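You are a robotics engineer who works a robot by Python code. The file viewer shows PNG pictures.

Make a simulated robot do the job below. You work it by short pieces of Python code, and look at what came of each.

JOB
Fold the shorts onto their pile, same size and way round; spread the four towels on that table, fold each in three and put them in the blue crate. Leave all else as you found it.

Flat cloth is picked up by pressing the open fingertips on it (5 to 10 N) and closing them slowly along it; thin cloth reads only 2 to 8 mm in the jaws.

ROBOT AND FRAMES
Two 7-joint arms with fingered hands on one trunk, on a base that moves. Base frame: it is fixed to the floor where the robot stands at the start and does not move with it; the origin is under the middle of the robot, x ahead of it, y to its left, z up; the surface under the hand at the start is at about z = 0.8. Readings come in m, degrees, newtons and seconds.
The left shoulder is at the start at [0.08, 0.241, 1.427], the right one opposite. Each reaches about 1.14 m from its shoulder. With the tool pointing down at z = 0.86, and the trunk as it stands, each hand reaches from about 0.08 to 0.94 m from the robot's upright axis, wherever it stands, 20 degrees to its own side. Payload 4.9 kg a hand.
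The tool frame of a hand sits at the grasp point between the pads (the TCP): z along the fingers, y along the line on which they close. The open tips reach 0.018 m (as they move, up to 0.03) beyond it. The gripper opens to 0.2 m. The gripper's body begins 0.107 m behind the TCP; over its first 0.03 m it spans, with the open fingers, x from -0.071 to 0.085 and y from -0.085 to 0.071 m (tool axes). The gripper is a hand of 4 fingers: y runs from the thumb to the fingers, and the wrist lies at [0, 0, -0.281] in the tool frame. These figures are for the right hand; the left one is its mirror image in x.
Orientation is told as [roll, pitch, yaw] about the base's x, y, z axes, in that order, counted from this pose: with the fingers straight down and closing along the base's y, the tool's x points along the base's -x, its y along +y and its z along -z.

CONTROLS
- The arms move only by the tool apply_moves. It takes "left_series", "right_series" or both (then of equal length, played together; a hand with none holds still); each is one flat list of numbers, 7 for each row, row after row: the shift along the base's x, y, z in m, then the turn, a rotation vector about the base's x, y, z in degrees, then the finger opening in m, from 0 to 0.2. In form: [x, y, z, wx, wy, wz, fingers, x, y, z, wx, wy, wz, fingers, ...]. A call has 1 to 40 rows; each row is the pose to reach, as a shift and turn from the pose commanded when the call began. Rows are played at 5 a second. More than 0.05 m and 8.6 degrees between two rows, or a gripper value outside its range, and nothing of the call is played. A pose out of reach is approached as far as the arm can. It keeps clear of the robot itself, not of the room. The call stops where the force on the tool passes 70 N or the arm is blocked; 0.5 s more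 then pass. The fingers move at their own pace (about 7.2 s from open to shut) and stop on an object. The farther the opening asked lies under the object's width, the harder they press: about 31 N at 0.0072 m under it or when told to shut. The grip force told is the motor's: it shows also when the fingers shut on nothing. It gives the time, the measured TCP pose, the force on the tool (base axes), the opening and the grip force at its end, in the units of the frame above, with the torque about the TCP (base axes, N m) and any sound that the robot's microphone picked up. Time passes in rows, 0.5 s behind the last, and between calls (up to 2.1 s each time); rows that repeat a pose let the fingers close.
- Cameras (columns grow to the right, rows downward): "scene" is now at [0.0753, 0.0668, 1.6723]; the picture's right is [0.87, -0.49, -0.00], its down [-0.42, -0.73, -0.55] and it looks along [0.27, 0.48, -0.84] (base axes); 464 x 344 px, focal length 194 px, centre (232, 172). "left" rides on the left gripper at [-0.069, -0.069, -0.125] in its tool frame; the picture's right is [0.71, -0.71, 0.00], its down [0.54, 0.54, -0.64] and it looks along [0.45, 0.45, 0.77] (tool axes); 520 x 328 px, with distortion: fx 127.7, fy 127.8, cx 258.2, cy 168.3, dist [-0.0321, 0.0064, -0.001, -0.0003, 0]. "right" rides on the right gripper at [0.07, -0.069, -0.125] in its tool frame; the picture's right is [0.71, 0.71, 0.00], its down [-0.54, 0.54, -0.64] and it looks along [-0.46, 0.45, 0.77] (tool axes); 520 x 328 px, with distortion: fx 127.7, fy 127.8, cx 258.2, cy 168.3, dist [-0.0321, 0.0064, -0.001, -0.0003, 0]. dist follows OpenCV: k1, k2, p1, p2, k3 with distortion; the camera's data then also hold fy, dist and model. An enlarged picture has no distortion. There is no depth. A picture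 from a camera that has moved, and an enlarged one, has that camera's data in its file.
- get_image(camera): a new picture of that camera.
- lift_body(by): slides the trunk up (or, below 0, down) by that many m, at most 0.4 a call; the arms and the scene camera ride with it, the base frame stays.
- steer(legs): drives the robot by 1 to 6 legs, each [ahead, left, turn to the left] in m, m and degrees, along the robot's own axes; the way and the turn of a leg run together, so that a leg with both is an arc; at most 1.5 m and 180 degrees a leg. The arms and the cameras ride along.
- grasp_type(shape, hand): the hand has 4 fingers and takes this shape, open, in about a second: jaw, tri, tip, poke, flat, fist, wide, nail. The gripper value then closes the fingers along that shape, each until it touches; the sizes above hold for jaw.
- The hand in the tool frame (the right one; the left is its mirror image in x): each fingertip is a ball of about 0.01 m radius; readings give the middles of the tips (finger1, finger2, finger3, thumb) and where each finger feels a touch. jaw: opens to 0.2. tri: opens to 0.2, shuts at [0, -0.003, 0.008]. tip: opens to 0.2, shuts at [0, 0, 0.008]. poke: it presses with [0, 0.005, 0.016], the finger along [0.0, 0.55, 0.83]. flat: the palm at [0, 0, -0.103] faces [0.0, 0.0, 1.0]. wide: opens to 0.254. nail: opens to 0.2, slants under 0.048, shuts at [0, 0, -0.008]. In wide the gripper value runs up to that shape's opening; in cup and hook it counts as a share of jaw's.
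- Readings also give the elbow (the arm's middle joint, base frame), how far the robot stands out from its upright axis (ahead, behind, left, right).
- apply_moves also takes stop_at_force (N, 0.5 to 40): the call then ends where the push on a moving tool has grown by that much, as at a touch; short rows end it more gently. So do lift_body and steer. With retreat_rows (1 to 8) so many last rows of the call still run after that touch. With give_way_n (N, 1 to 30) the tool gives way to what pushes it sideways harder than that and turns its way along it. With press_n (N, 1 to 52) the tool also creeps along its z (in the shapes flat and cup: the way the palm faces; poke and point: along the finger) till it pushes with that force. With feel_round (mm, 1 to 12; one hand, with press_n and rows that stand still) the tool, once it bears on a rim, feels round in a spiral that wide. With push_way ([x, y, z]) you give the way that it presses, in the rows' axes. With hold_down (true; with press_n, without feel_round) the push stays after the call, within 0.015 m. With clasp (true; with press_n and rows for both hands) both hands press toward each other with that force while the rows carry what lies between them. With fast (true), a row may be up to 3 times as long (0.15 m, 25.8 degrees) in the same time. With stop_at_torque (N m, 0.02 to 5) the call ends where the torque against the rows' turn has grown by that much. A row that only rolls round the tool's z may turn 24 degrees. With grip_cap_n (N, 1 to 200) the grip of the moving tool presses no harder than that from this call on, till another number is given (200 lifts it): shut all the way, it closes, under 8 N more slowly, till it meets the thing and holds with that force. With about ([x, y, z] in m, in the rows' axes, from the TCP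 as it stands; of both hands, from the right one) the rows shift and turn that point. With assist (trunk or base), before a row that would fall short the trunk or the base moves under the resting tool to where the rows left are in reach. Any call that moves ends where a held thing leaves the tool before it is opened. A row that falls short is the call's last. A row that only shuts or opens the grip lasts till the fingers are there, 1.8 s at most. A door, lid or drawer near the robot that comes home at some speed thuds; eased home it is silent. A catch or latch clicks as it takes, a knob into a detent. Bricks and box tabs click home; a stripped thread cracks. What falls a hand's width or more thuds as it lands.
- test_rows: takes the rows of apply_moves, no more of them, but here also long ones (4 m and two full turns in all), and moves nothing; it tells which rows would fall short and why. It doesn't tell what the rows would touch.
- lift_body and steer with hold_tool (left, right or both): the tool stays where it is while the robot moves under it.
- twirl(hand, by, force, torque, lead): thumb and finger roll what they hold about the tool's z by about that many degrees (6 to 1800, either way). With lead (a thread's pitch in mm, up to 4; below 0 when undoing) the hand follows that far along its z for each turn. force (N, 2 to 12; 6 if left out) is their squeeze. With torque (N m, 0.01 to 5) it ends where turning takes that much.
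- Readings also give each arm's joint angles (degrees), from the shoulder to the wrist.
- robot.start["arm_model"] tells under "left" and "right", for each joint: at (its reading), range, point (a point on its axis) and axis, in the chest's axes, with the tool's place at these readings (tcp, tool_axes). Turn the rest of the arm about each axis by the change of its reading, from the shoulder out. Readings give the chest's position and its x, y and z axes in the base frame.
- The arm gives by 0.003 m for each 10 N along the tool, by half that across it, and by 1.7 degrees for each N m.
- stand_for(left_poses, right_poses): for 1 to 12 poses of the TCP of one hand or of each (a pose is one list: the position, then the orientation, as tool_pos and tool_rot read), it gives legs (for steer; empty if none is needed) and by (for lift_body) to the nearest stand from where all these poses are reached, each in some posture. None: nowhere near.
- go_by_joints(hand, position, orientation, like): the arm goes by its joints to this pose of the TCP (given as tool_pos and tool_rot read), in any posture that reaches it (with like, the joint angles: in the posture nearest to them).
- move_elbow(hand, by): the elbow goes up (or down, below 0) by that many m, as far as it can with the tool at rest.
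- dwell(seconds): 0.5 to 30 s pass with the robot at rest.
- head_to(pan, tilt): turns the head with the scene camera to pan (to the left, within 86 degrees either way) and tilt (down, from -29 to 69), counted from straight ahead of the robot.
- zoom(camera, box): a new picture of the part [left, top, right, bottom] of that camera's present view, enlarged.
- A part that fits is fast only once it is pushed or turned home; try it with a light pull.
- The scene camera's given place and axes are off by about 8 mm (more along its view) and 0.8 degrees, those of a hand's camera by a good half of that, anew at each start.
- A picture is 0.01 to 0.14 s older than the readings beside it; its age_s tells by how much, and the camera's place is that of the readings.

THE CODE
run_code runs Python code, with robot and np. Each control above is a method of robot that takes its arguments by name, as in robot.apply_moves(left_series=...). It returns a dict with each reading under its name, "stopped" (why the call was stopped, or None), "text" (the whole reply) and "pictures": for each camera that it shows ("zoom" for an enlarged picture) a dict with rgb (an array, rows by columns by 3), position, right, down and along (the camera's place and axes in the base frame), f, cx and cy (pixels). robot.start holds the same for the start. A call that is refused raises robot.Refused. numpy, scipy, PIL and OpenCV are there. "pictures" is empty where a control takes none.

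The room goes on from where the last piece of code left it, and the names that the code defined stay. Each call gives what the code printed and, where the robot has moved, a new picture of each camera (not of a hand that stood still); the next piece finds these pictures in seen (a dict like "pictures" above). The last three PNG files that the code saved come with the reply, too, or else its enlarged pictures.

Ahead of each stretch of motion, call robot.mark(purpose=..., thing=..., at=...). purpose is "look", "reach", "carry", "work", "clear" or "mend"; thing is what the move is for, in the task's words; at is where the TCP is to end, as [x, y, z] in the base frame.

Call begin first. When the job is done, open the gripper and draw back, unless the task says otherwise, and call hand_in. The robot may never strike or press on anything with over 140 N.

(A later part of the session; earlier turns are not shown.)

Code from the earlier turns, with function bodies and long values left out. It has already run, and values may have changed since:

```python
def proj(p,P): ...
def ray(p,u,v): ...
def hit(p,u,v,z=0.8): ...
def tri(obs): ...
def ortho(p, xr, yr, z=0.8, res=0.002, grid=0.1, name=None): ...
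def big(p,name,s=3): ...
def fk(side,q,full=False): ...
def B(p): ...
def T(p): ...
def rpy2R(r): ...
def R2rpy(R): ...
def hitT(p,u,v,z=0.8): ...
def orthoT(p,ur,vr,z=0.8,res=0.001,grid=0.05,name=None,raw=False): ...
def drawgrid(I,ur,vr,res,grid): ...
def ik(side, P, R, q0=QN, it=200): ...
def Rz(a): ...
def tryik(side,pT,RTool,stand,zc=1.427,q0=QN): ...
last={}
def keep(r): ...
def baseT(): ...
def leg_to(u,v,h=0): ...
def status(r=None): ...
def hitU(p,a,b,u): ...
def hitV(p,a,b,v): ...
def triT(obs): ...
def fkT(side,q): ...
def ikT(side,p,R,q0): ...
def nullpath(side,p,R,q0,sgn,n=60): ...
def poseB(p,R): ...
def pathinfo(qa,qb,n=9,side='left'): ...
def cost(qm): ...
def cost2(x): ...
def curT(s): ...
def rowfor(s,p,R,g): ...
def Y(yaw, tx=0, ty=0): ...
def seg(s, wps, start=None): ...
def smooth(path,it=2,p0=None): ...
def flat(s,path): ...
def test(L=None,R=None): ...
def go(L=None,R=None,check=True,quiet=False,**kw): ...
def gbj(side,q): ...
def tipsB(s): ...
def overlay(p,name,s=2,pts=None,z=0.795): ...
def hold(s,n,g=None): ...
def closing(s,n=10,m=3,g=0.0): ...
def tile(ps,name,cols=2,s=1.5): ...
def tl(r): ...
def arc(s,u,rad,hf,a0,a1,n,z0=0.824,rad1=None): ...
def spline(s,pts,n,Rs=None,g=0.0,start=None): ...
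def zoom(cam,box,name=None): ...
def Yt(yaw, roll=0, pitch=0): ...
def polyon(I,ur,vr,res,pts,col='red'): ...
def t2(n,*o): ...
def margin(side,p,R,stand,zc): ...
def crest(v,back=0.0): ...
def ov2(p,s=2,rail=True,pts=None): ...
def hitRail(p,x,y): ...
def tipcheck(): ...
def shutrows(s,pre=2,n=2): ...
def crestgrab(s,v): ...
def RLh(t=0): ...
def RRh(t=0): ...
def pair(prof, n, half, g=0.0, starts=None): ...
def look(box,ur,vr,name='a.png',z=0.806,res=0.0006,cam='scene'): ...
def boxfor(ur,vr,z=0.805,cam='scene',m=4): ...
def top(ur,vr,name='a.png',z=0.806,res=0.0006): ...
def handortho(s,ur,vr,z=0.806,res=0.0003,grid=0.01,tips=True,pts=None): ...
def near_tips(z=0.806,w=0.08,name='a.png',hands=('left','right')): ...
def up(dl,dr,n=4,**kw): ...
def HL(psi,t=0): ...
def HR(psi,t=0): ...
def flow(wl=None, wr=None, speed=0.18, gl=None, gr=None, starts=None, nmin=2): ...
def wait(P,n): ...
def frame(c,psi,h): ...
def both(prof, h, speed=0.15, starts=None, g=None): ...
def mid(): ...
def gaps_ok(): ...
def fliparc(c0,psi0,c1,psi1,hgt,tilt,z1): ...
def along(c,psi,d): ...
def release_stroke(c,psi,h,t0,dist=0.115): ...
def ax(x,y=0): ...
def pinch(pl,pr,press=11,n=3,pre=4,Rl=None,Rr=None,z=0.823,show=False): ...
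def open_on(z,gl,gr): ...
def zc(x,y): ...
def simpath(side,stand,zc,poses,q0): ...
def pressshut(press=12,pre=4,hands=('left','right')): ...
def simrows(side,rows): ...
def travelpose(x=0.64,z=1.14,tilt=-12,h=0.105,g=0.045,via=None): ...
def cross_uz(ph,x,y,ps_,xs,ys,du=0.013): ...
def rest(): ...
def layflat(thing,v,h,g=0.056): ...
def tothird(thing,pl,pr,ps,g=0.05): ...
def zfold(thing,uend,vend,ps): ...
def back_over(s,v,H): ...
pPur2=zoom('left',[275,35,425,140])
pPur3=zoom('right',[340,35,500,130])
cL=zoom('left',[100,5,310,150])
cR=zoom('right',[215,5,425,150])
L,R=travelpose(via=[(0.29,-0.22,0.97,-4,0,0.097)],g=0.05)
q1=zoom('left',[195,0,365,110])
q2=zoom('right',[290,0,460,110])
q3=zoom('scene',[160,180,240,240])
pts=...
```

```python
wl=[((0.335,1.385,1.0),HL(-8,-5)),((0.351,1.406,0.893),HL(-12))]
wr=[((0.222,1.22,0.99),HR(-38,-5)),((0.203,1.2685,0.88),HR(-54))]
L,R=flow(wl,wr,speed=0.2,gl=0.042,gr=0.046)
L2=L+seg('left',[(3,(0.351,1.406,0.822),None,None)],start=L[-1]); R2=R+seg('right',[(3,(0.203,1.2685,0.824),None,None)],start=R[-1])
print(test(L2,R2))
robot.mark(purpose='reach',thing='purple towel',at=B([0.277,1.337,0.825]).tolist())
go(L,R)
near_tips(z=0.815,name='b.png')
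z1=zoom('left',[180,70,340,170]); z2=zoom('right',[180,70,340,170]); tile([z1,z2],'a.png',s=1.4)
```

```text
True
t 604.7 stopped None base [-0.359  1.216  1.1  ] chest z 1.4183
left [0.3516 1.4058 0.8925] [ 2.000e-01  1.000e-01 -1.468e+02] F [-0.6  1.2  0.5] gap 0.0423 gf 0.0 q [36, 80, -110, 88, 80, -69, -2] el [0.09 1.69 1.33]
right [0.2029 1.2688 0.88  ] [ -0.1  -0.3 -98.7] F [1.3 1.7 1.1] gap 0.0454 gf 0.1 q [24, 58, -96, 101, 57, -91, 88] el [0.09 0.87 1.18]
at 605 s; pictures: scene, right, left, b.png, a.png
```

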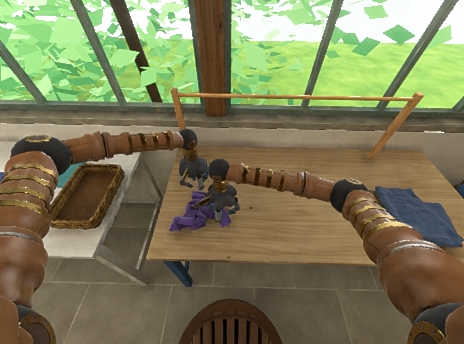

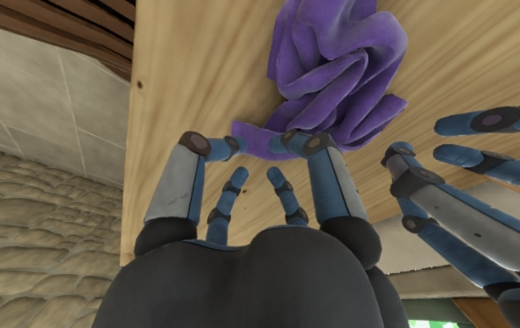

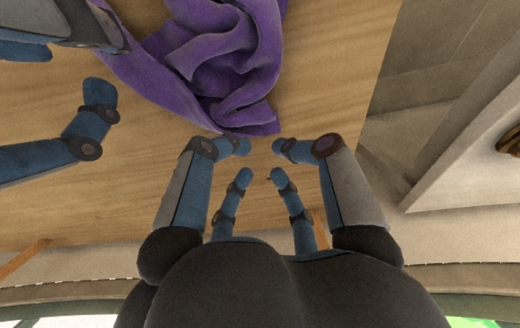

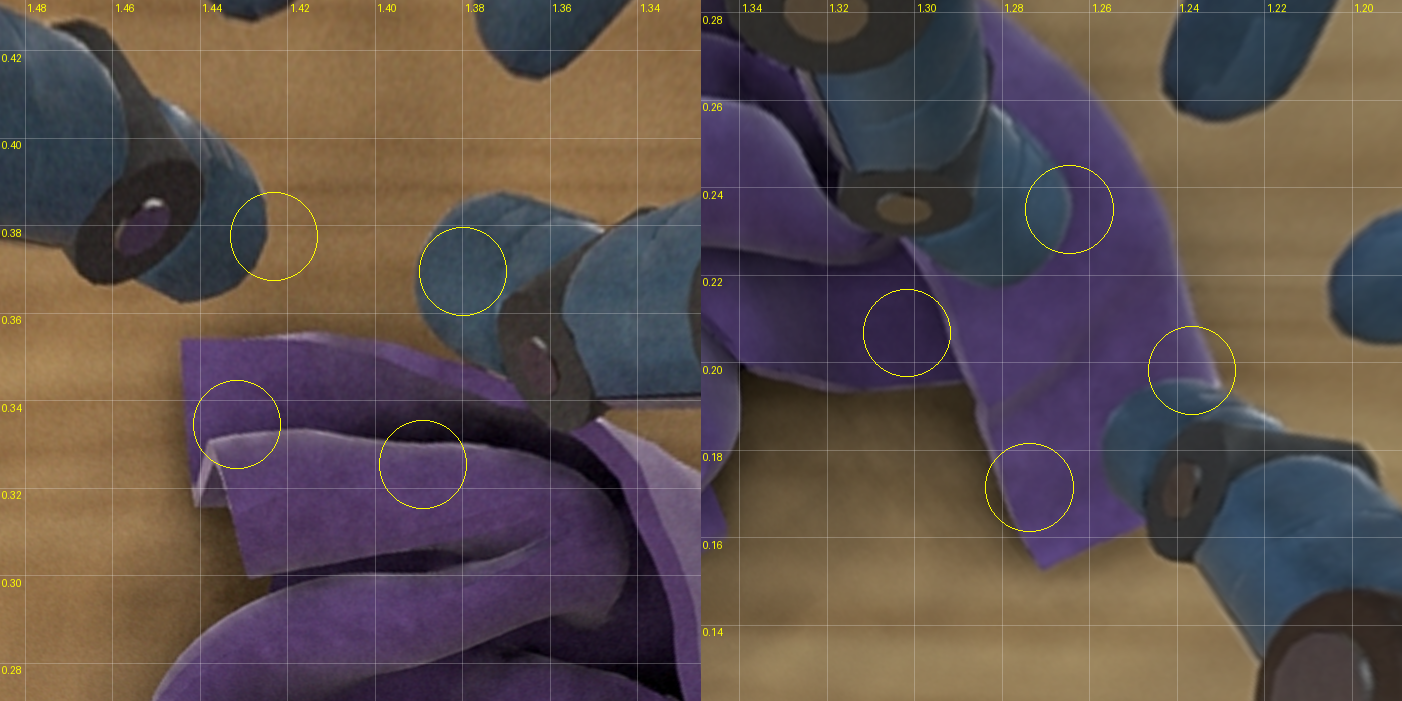

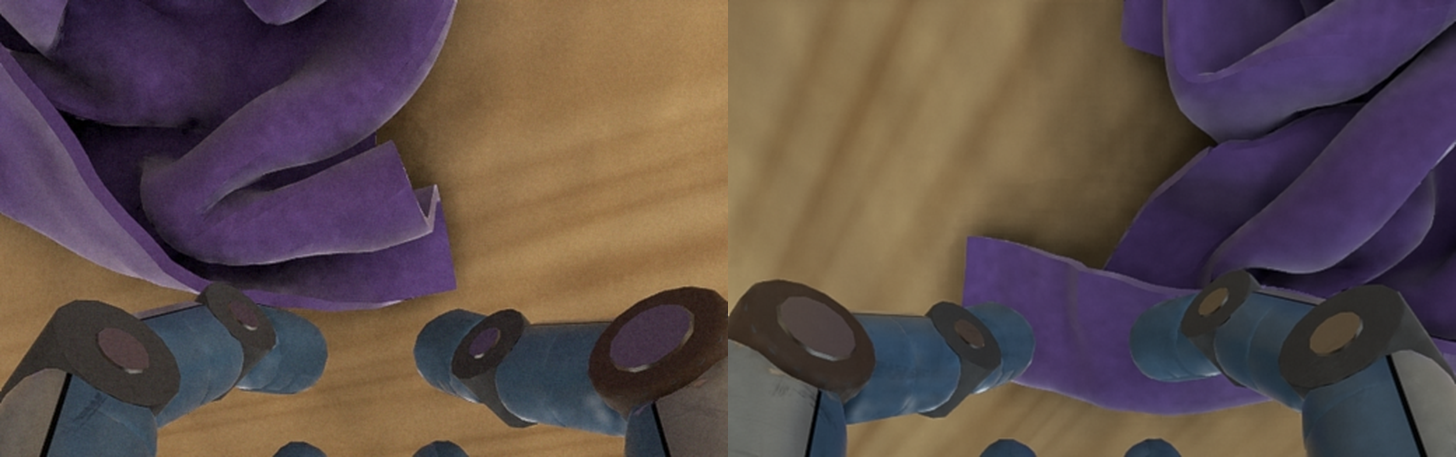

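```python
L=seg('left',[(2,(0.356,1.409,0.85),HL(-10),None),(2,(0.356,1.409,0.824),HL(-10),None)])
R=seg('right',[(2,(0.2035,1.266,0.85),HR(-57),None),(2,(0.2035,1.266,0.829),HR(-57),None)])
go(L,R,grip_cap_n=14)
near_tips(z=0.812,name='b.png')
z1=zoom('left',[180,70,340,170]); z2=zoom('right',[180,70,340,170]); tile([z1,z2],'a.png',s=1.4)
```

```text
t 606.2 stopped None base [-0.359  1.216  1.1  ] chest z 1.4174
left [0.3555 1.4091 0.8245] [ 1.000e-01 -1.000e-01 -1.455e+02] F [ 0.3 -1.3 -0.1] gap 0.0423 gf 0.1 q [34, 75, -113, 81, 78, -65, -4] el [0.09 1.67 1.29]
right [0.2037 1.266  0.8294] [ 1.000e-01  1.000e-01 -1.024e+02] F [1.8 0.4 0.4] gap 0.0456 gf 0.2 q [25, 55, -98, 97, 54, -87, 90] el [0.07 0.87 1.16]
at 606 s; pictures: scene, right, left, b.png, a.png
```

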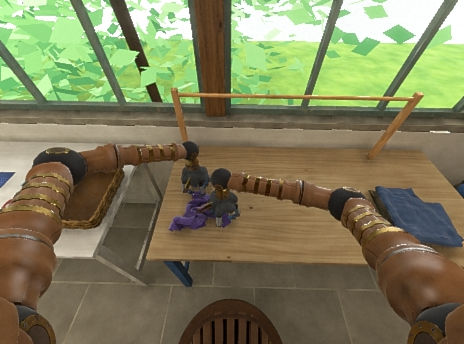

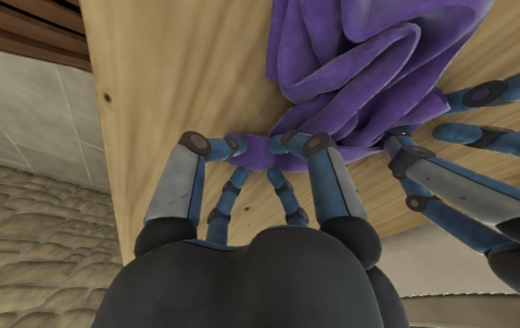

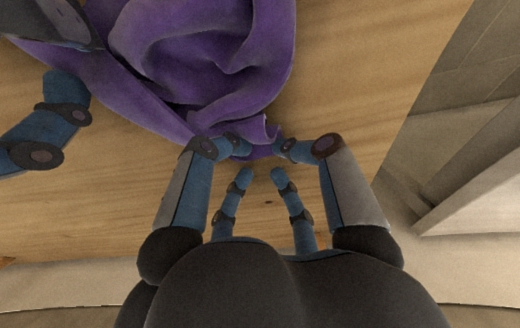

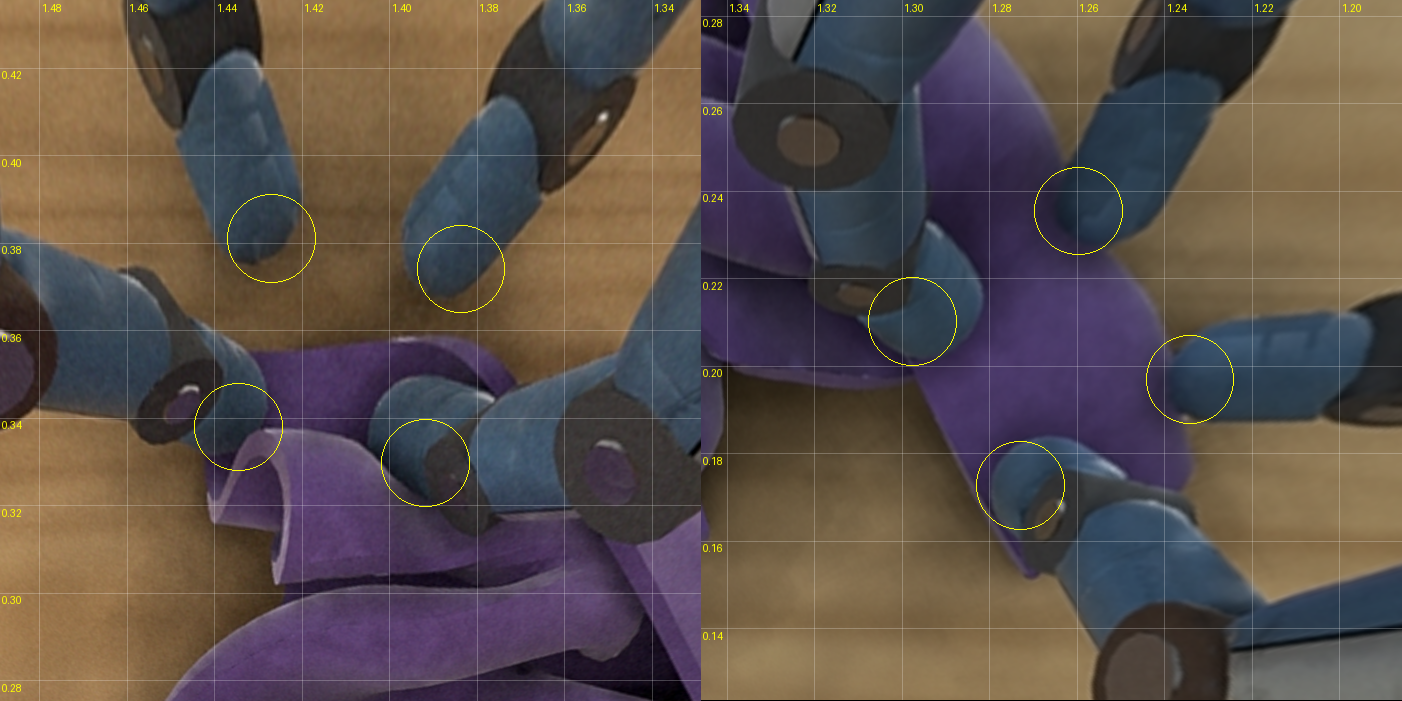

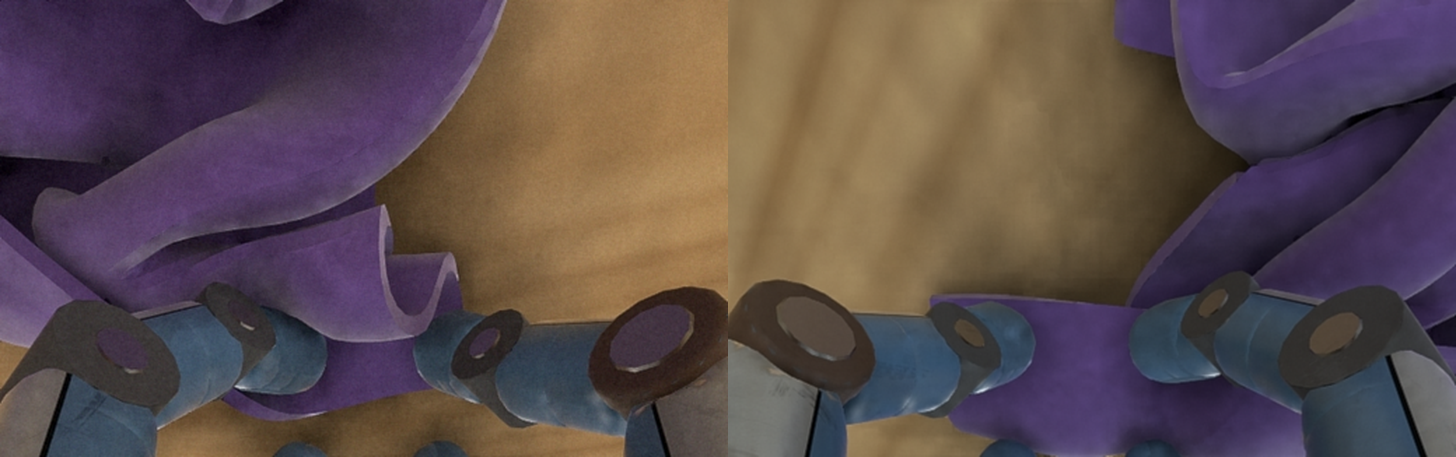

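```python
go(hold('left',3),hold('right',3),press_n=8,quiet=True)
print([(T(last[s+'_tool_pos']).round(4),last[s+'_force']) for s in ('left','right')])
go(shutrows('left',0,1),shutrows('right',0,1),quiet=True)
for k in range(2):
    if all(last[s+'_grasp_force']>11 for s in ('left','right')): break
    go(hold('left',2),hold('right',2),quiet=True)
status()
z1=zoom('left',[180,70,340,190]); z2=zoom('right',[180,70,340,190]); tile([z1,z2],'a.png',s=1.4)
```

```text
[(array([0.3556, 1.4092, 0.8214]), [-0.1, -1.3, 9.8]), (array([0.2033, 1.2655, 0.8267]), [2.4, 1.6, 5.4])]
t 609.5 stopped None base [-0.359  1.216  1.1  ] chest z 1.4174
left [0.3559 1.4078 0.8222] [ 3.000e-01 -1.000e-01 -1.455e+02] F [ 0.7 -2.   6.6] gap 0.0064 gf 13.3 q [34, 75, -113, 80, 77, -65, -4] el [0.09 1.67 1.28]
right [0.2041 1.2661 0.8278] [   0.2    0.3 -102.4] F [0.7 2.7 6.6] gap 0.0115 gf 13.8 q [25, 55, -98, 97, 54, -87, 89] el [0.07 0.87 1.15]
at 610 s; pictures: scene, right, left, a.png
```

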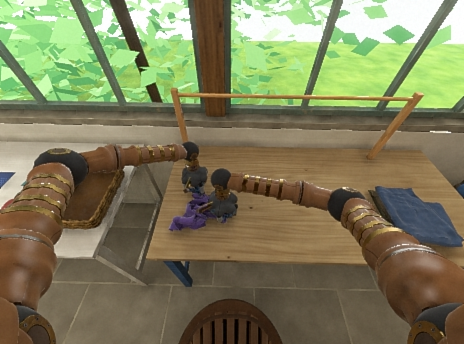

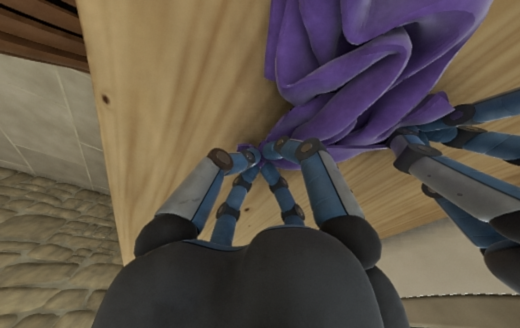

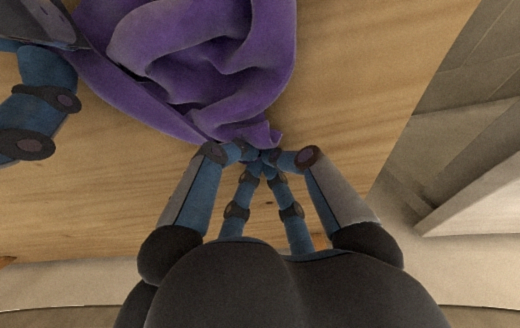

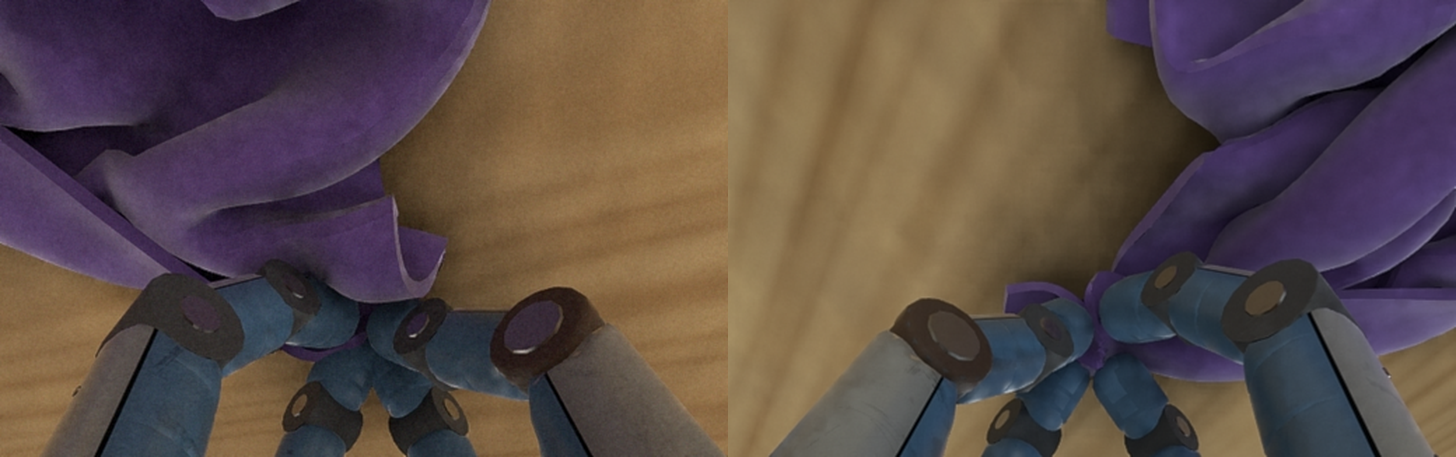

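```python
robot.mark(purpose='work',thing='purple towel',at=B([0.28,1.33,0.92]).tolist())
L,R=flow([((0.356,1.407,0.86),HL(-12)),((0.354,1.402,0.925),HL(-18))],[((0.205,1.265,0.862),HR(-55)),((0.21,1.258,0.925),HR(-50))],speed=0.1)
go(L,R,grip_cap_n=200)
z1=zoom('left',[160,50,360,190]); z2=zoom('right',[160,50,360,190]); z3=zoom('scene',[150,160,270,250]); tile([z1,z2,z3],'a.png',s=1.4)
```

```text
t 611.7 stopped None base [-0.359  1.216  1.1  ] chest z 1.4182
left [0.354  1.4031 0.9217] [  -0.3    0.  -152.4] F [-0.1  0.6  0.8] gap 0.0067 gf 30.8 q [36, 82, -109, 89, 82, -71, -8] el [0.09 1.69 1.34]
right [0.21   1.2578 0.9217] [ -0.4   0.  -95.1] F [ 0.6  2.4 -1.4] gap 0.0118 gf 31.3 q [25, 61, -93, 104, 61, -94, 85] el [0.1  0.86 1.2 ]
at 612 s; pictures: scene, right, left, a.png
```

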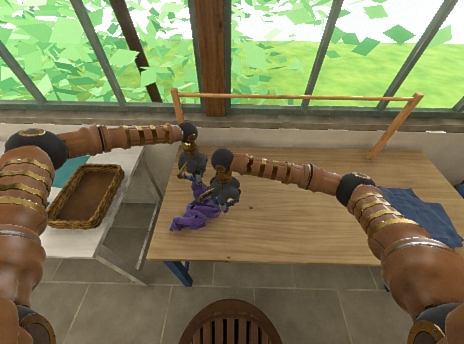

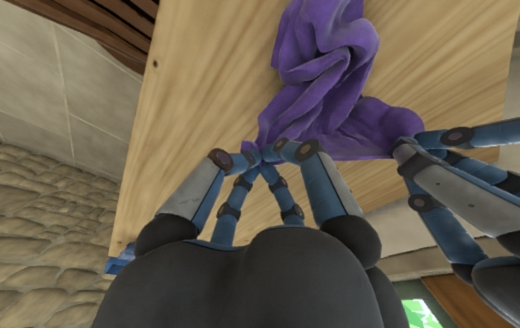

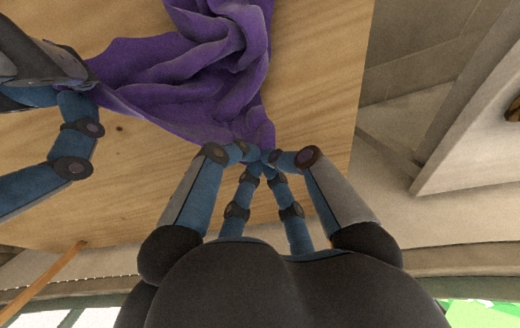

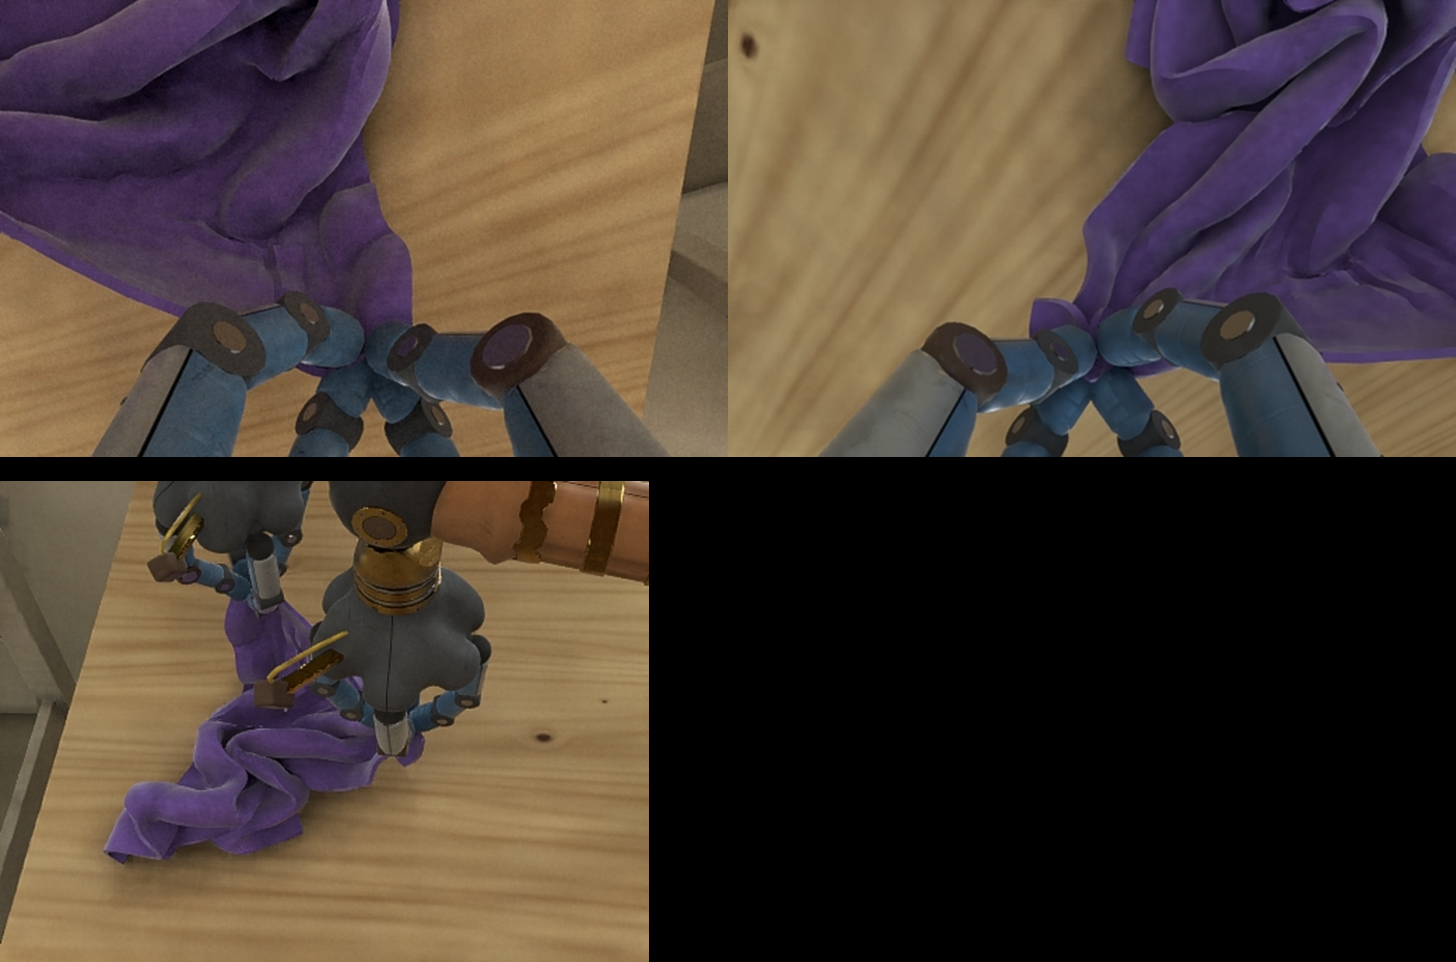

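```python
prof=[((0.305,1.305,1.08),-33,-16,-36,-12),((0.42,1.23,1.245),-13,-7,-14,-28),((0.545,1.17,1.325),0,0,0,-38)]
wl=[];wr=[]
for c,ps,pl_,pr_,t in prof:
    a,b=frame(c,ps,0.100); wl.append((a,HL(pl_,t))); wr.append((b,HR(pr_,t)))
L,R=flow(wl,wr,speed=0.16)
robot.mark(purpose='work',thing='purple towel',at=B([0.545,1.17,1.325]).tolist())
go(L,R)
p=zoom('scene',[160,40,320,200]); big(p,'a.png',2)
z1=zoom('left',[120,0,360,190]); z2=zoom('right',[180,0,420,190]); tile([z1,z2],'b.png',s=1.4)
```

```text
t 616.9 stopped None base [-0.359  1.216  1.1  ] chest z 1.4175
left [0.5446 1.2704 1.3249] [  28.7   26.  -128.4] F [-0.3  0.1  0. ] gap 0.0067 gf 31.3 q [24, 105, -91, 85, 71, -73, 20] el [0.12 1.61 1.54]
right [0.5445 1.07   1.3242] [ 29.1 -25.7 -51.5] F [ 2.7  1.1 -0.5] gap 0.0115 gf 31.2 q [37, 96, -80, 92, 65, -78, 12] el [0.11 0.75 1.48]
at 618 s; pictures: scene, right, left, a.png, b.png
```

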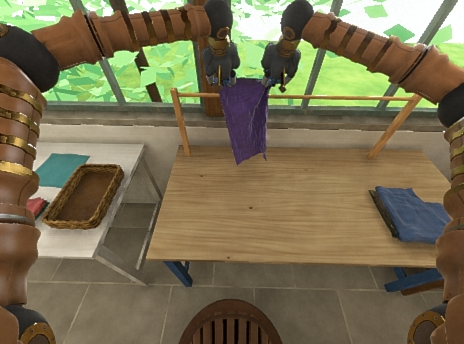

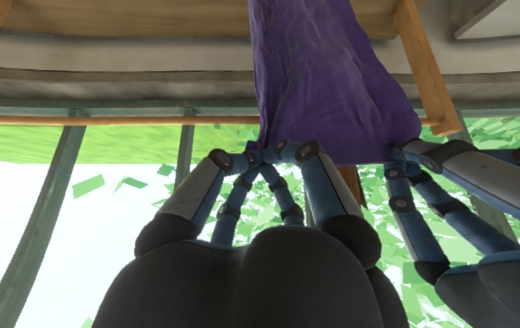

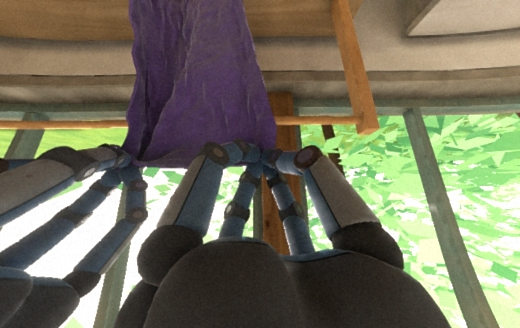

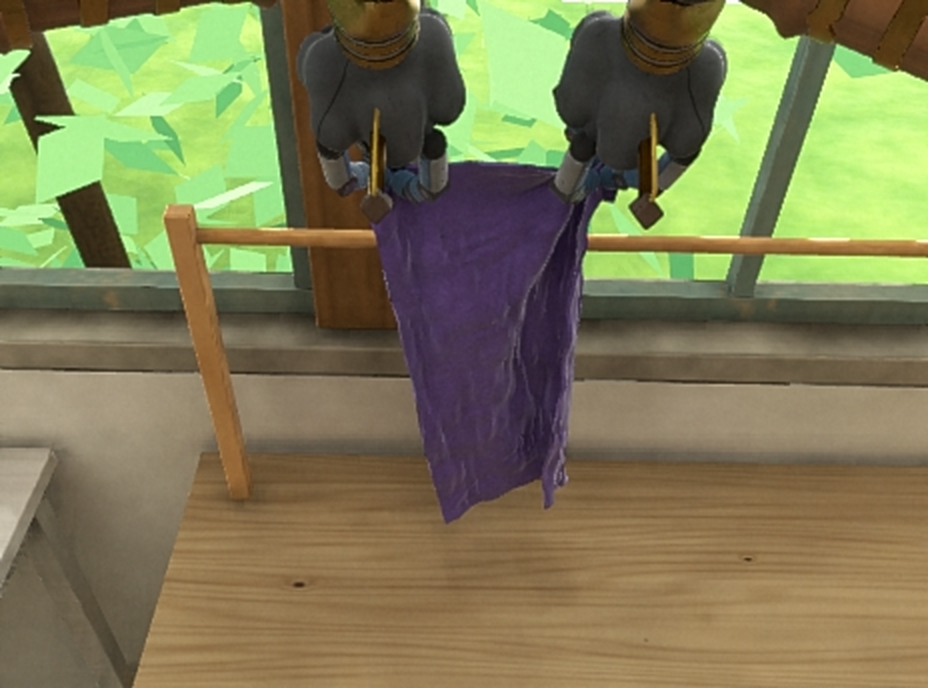

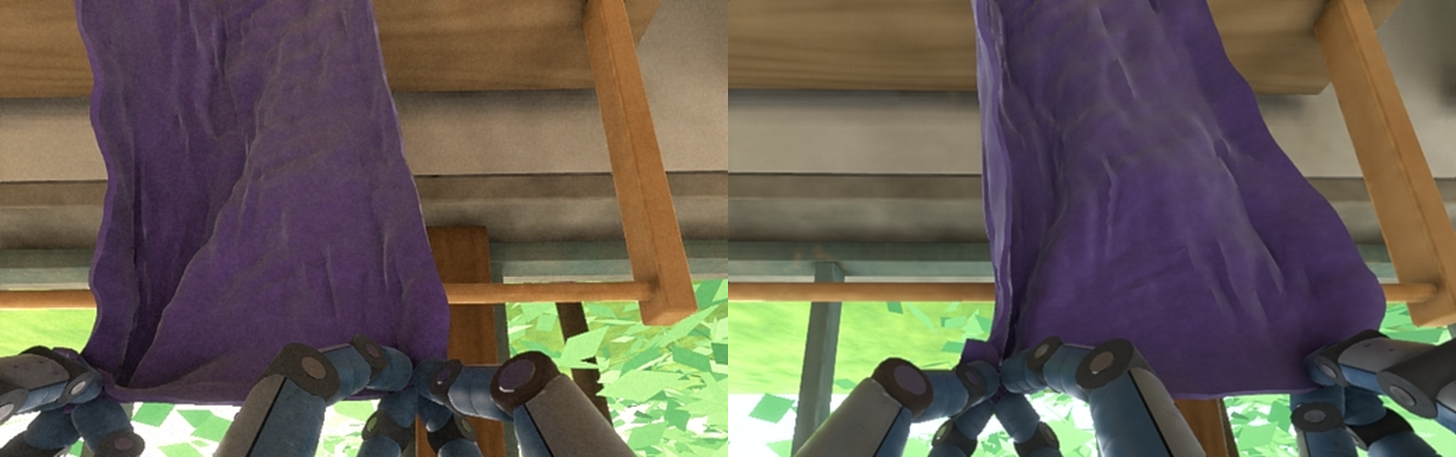

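```python
z1=zoom('left',[100,100,190,190]); z2=zoom('right',[215,100,305,190]); z3=zoom('scene',[240,68,290,118]); z4=zoom('scene',[222,125,282,175])
tile([z1,z2,z3,z4],'a.png',s=1.4)
for nm,px in (('Lcorner',(447,522)),('Rcorner',(547,507)),('fold',(566,483))):
    print(nm,[hitT(p,px[0]/2,px[1]/2,z).round(3) for z in (0.81,0.83,0.85)])
```

```text
Lcorner [array([0.562, 1.21 , 0.81 ]), array([0.544, 1.21 , 0.83 ]), array([0.525, 1.21 , 0.85 ])]
Rcorner [array([0.594, 1.067, 0.81 ]), array([0.575, 1.071, 0.83 ]), array([0.556, 1.074, 0.85 ])]
fold [array([0.643, 1.036, 0.81 ]), array([0.623, 1.04 , 0.83 ]), array([0.603, 1.045, 0.85 ])]
at 621 s; pictures: a.png
```

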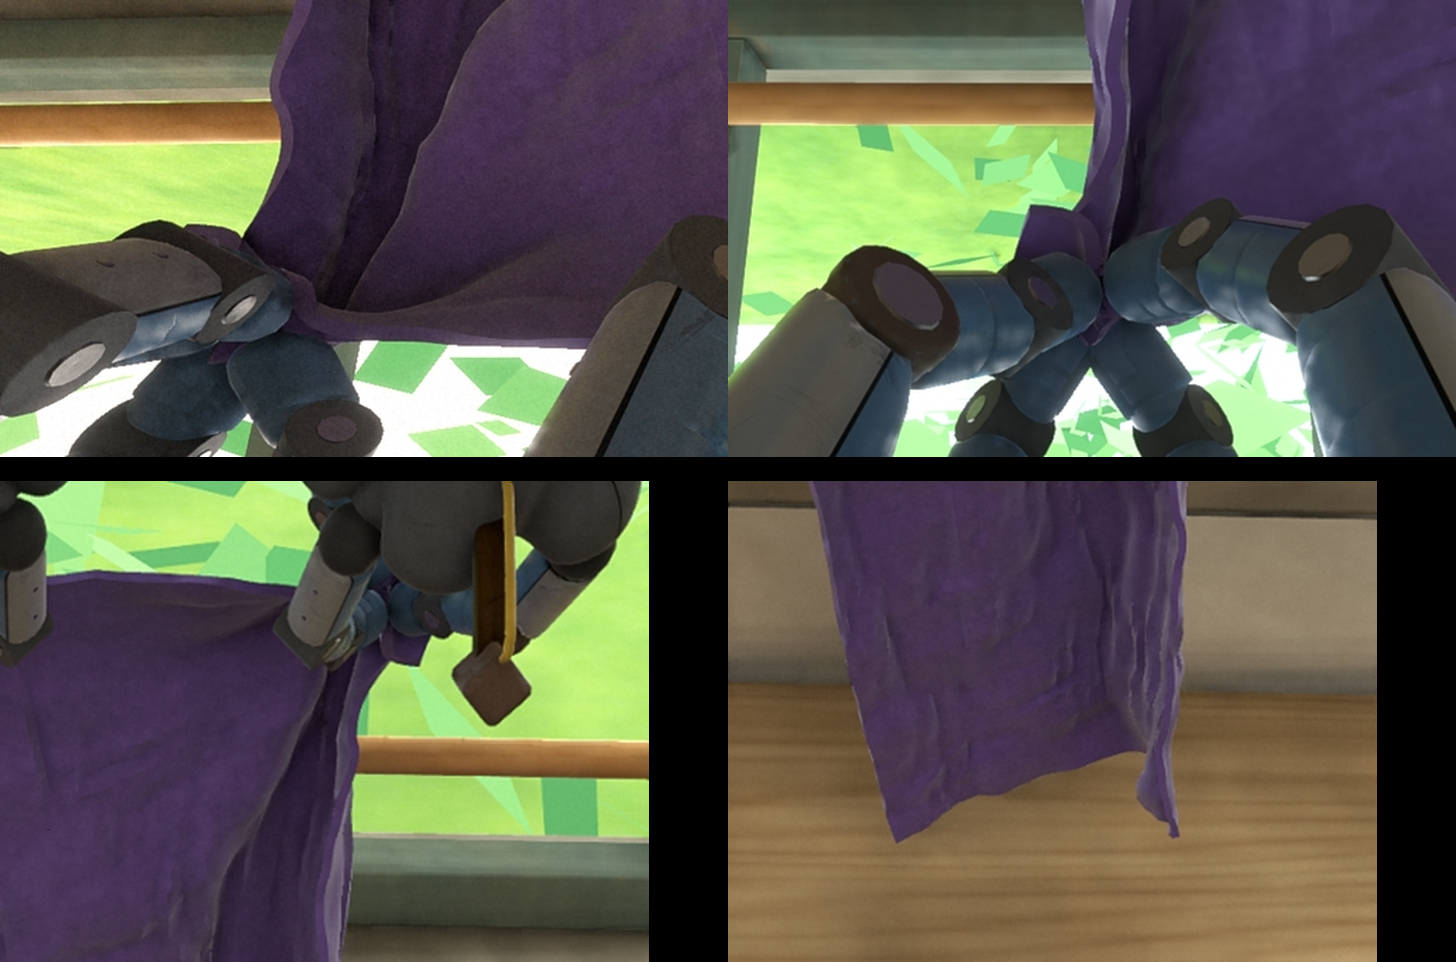

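```python
a,Ra=curT('left'); b,Rb=curT('right')
L,R=flow(None,[((b[0]+0.0,b[1]-0.002,b[2]),HR(50,-34))],speed=0.15)
print(test(None,R))
robot.mark(purpose='work',thing='purple towel',at=B(b).tolist())
go(None,R)
p=zoom('scene',[170,50,330,190]); big(p,'a.png',2)
z1=zoom('left',[100,0,340,190]); z2=zoom('right',[180,0,420,190]); tile([z1,z2],'b.png',s=1.4)
```

```text
True
t 625.2 stopped None base [-0.359  1.216  1.1  ] chest z 1.4135
left [0.5445 1.27   1.3246] [  28.6   26.  -128.4] F [-0.1 -0.4 -0.4] gap 0.0067 gf 31.3 q [24, 106, -90, 85, 71, -73, 20] el [0.12 1.61 1.53]
right [0.5442 1.0676 1.3241] [ 25.7 -23.4  -0.5] F [0.6 0.4 0.7] gap 0.0115 gf 31.1 q [39, 91, -72, 77, 93, -74, -56] el [0.1  0.73 1.43]
at 626 s; pictures: scene, right, a.png, b.png
```

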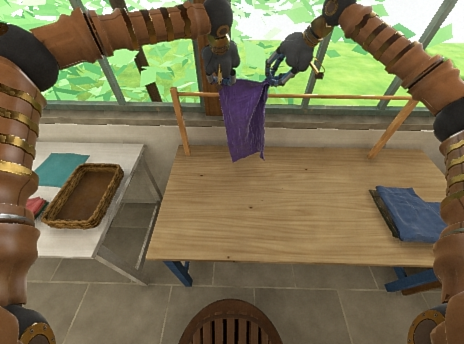

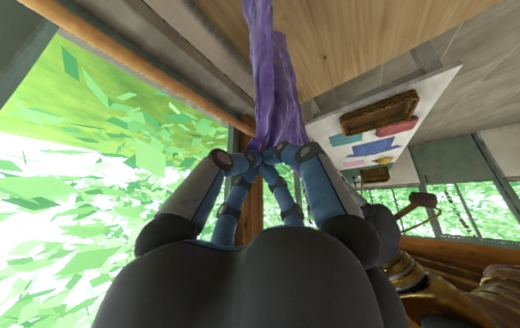

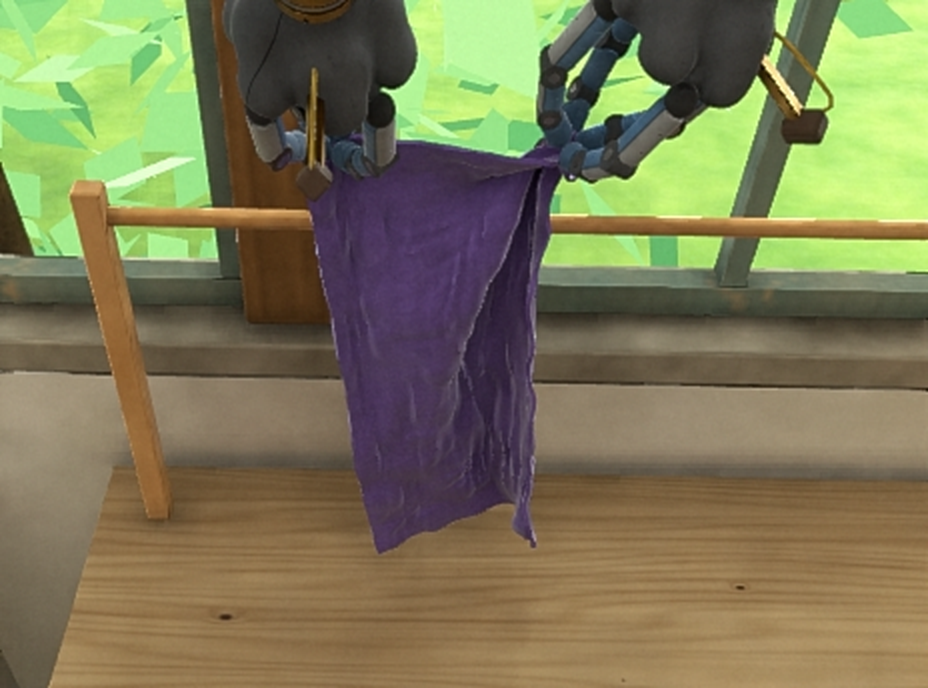

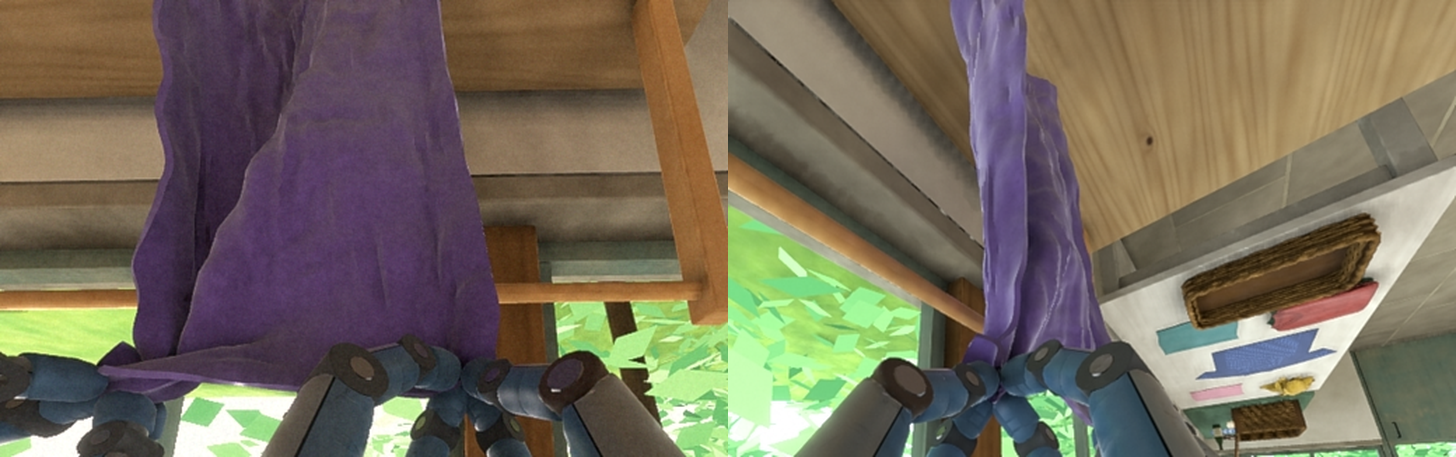

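```python
def two(prof,h,speed):
    wl=[];wr=[]
    for c,ps,pl_,pr_,t,dz in prof:
        a,b=frame(c,ps,h); a=a+[0,0,dz/2]; b=b-[0,0,dz/2]; wl.append((a,HL(pl_,t))); wr.append((b,HR(pr_,t)))
    return flow(wl,wr,speed=speed)
L,R=two([((0.535,1.172,1.268),0,0,36,-36,0.025),((0.505,1.235,1.225),2,0,22,-34,0.03),((0.45,1.255,1.165),4,0,10,-31,0.025)],0.0995,0.14)
robot.mark(purpose='work',thing='purple towel',at=B([0.45,1.255,1.165]).tolist())
go(L,R)
p=zoom('scene',[160,70,300,190]); big(p,'a.png',2)
z1=zoom('left',[100,0,340,190]); z2=zoom('right',[180,0,420,190]); tile([z1,z2],'b.png',s=1.4)
```

```text
t 628.9 stopped None base [-0.359  1.216  1.1  ] chest z 1.4127
left [0.4425 1.3552 1.178 ] [  23.    21.5 -130.8] F [ 0.4  0.9 -1. ] gap 0.0067 gf 31.1 q [38, 98, -96, 106, 66, -71, 27] el [0.08 1.71 1.47]
right [0.4574 1.1569 1.1528] [ 22.7 -21.5 -39. ] F [2.9 2.8 1.6] gap 0.0115 gf 31.5 q [35, 86, -88, 102, 59, -77, 16] el [0.12 0.76 1.38]
at 630 s; pictures: scene, right, left, a.png, b.png
```

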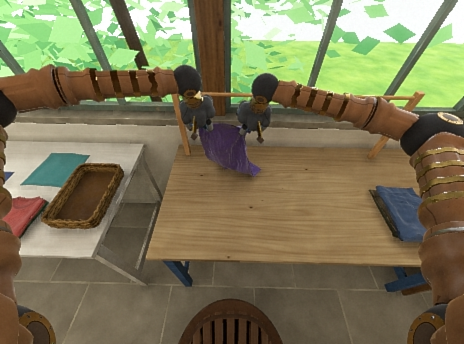

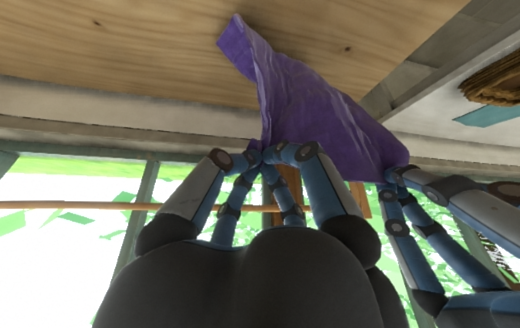

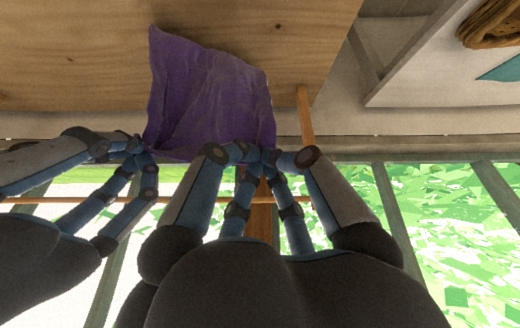

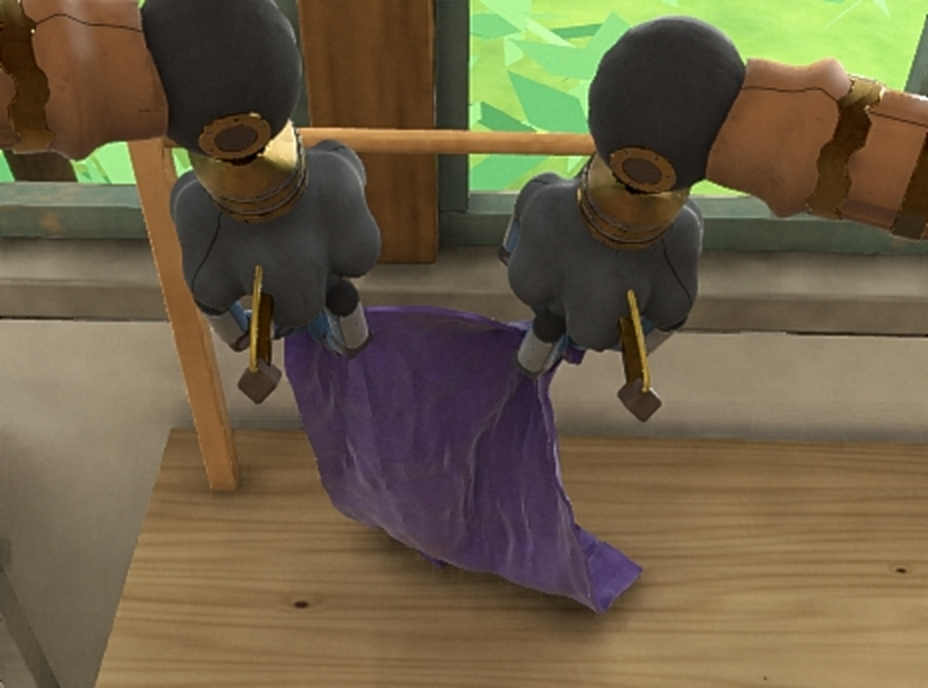

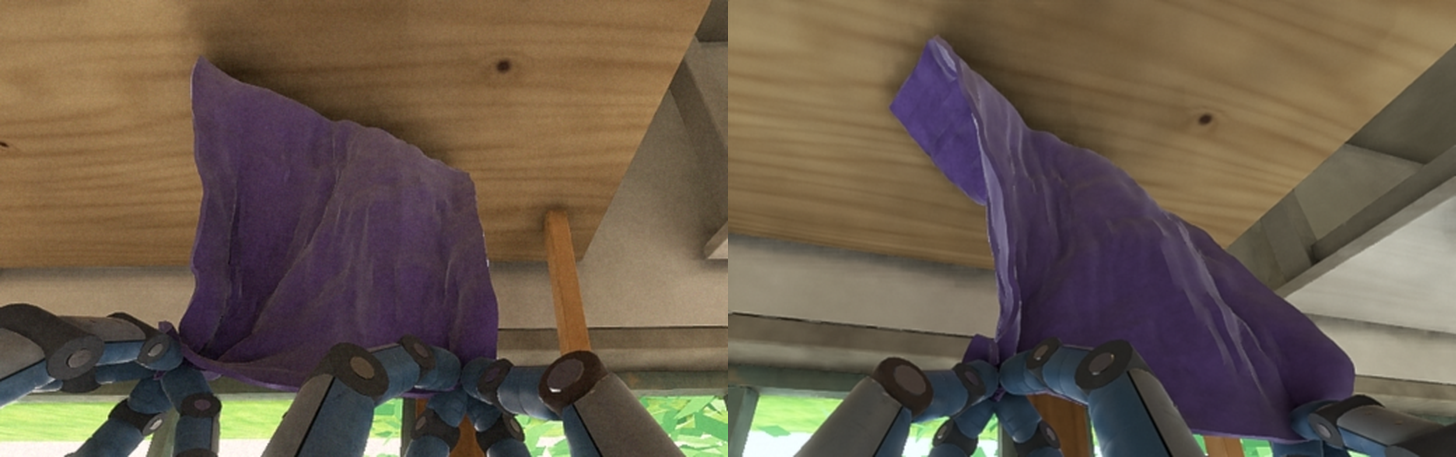

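```python
for nm,px in (('Rcorner',(641,570)),('Rbend',(599,612)),('blob',(437,567)),('Lbend',(330,500)),('edge',(575,525))):
    print(nm,[hitT(p,px[0]/2,px[1]/2,z).round(3) for z in (0.806,0.83,0.87)])
print('Rcorner',hitT(z2,(890-728)/1.4,106/1.4,0.806),'Rbend',triT([(z1,199/1.4,57/1.4),(z2,(935-728)/1.4,36/1.4)]))
print('Lbend',triT([(z1,470/1.4,175/1.4),(p,330/2,500/2)]))
z3=zoom('scene',[205,145,275,190]); big(z3,'a.png',2)
```

```text
Rcorner [array([0.5  , 1.065, 0.806]), array([0.48 , 1.069, 0.83 ]), array([0.446, 1.076, 0.87 ])]
Rbend [array([0.445, 1.111, 0.806]), array([0.426, 1.114, 0.83 ]), array([0.394, 1.119, 0.87 ])]
blob [array([0.5  , 1.273, 0.806]), array([0.48 , 1.271, 0.83 ]), array([0.446, 1.269, 0.87 ])]
Lbend [array([0.593, 1.392, 0.806]), array([0.57 , 1.387, 0.83 ]), array([0.531, 1.379, 0.87 ])]
edge [array([0.561, 1.13 , 0.806]), array([0.539, 1.132, 0.83 ]), array([0.502, 1.136, 0.87 ])]
Rcorner [0.51901222 1.05785695 0.806     ] Rbend (array([0.457 , 1.1058, 0.8166]), array([0.0004, 0.0004]))
Lbend (array([0.5268, 1.3749, 0.8767]), array([0.0031, 0.0031]))
at 630 s; pictures: a.png
```

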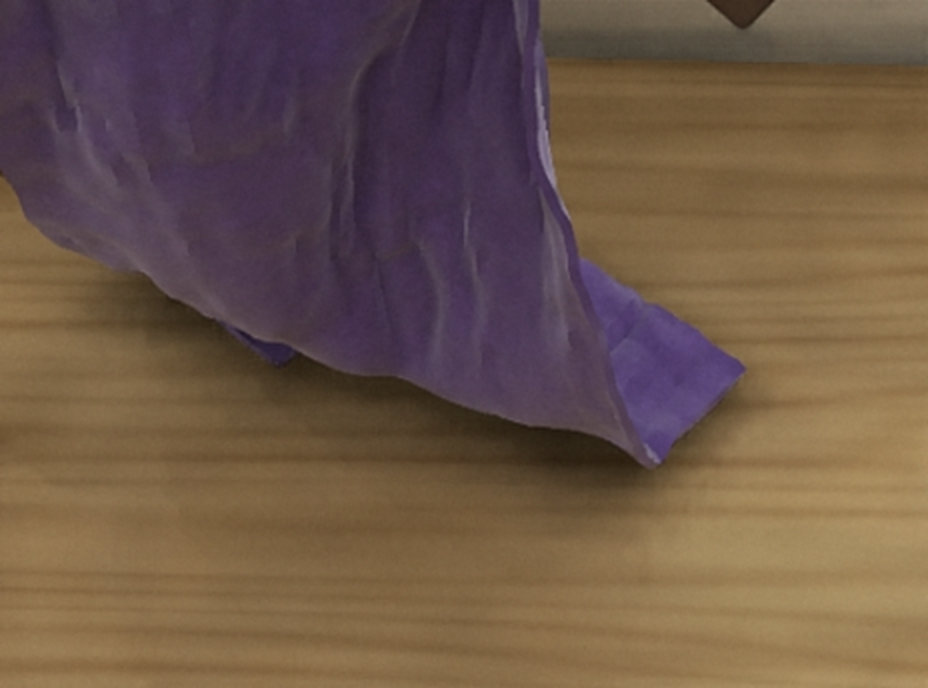

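```python
L,R=two([((0.50,1.235,1.225),2,0,6,-34,0.055),((0.535,1.205,1.275),0,0,4,-37,0.075)],0.0935,0.12)
robot.mark(purpose='mend',thing='purple towel',at=B([0.535,1.205,1.275]).tolist())
go(L,R)
p=zoom('scene',[170,60,310,190]); big(p,'a.png',2)
z1=zoom('left',[100,0,340,190]); z2=zoom('right',[180,0,420,190]); tile([z1,z2],'b.png',s=1.4)
```

```text
t 632.5 stopped None base [-0.359  1.216  1.1  ] chest z 1.4133
left [0.5355 1.2979 1.3121] [  28.3   25.  -128.3] F [-2.9  0.3 -2.7] gap 0.0067 gf 31.0 q [28, 105, -90, 88, 72, -72, 20] el [0.11 1.63 1.53]
right [0.5345 1.111  1.2377] [ 28.1 -25.  -47.7] F [2.6 2.9 1.9] gap 0.0115 gf 31.2 q [35, 90, -83, 94, 59, -76, 14] el [0.12 0.76 1.42]
at 633 s; pictures: scene, right, left, a.png, b.png
```

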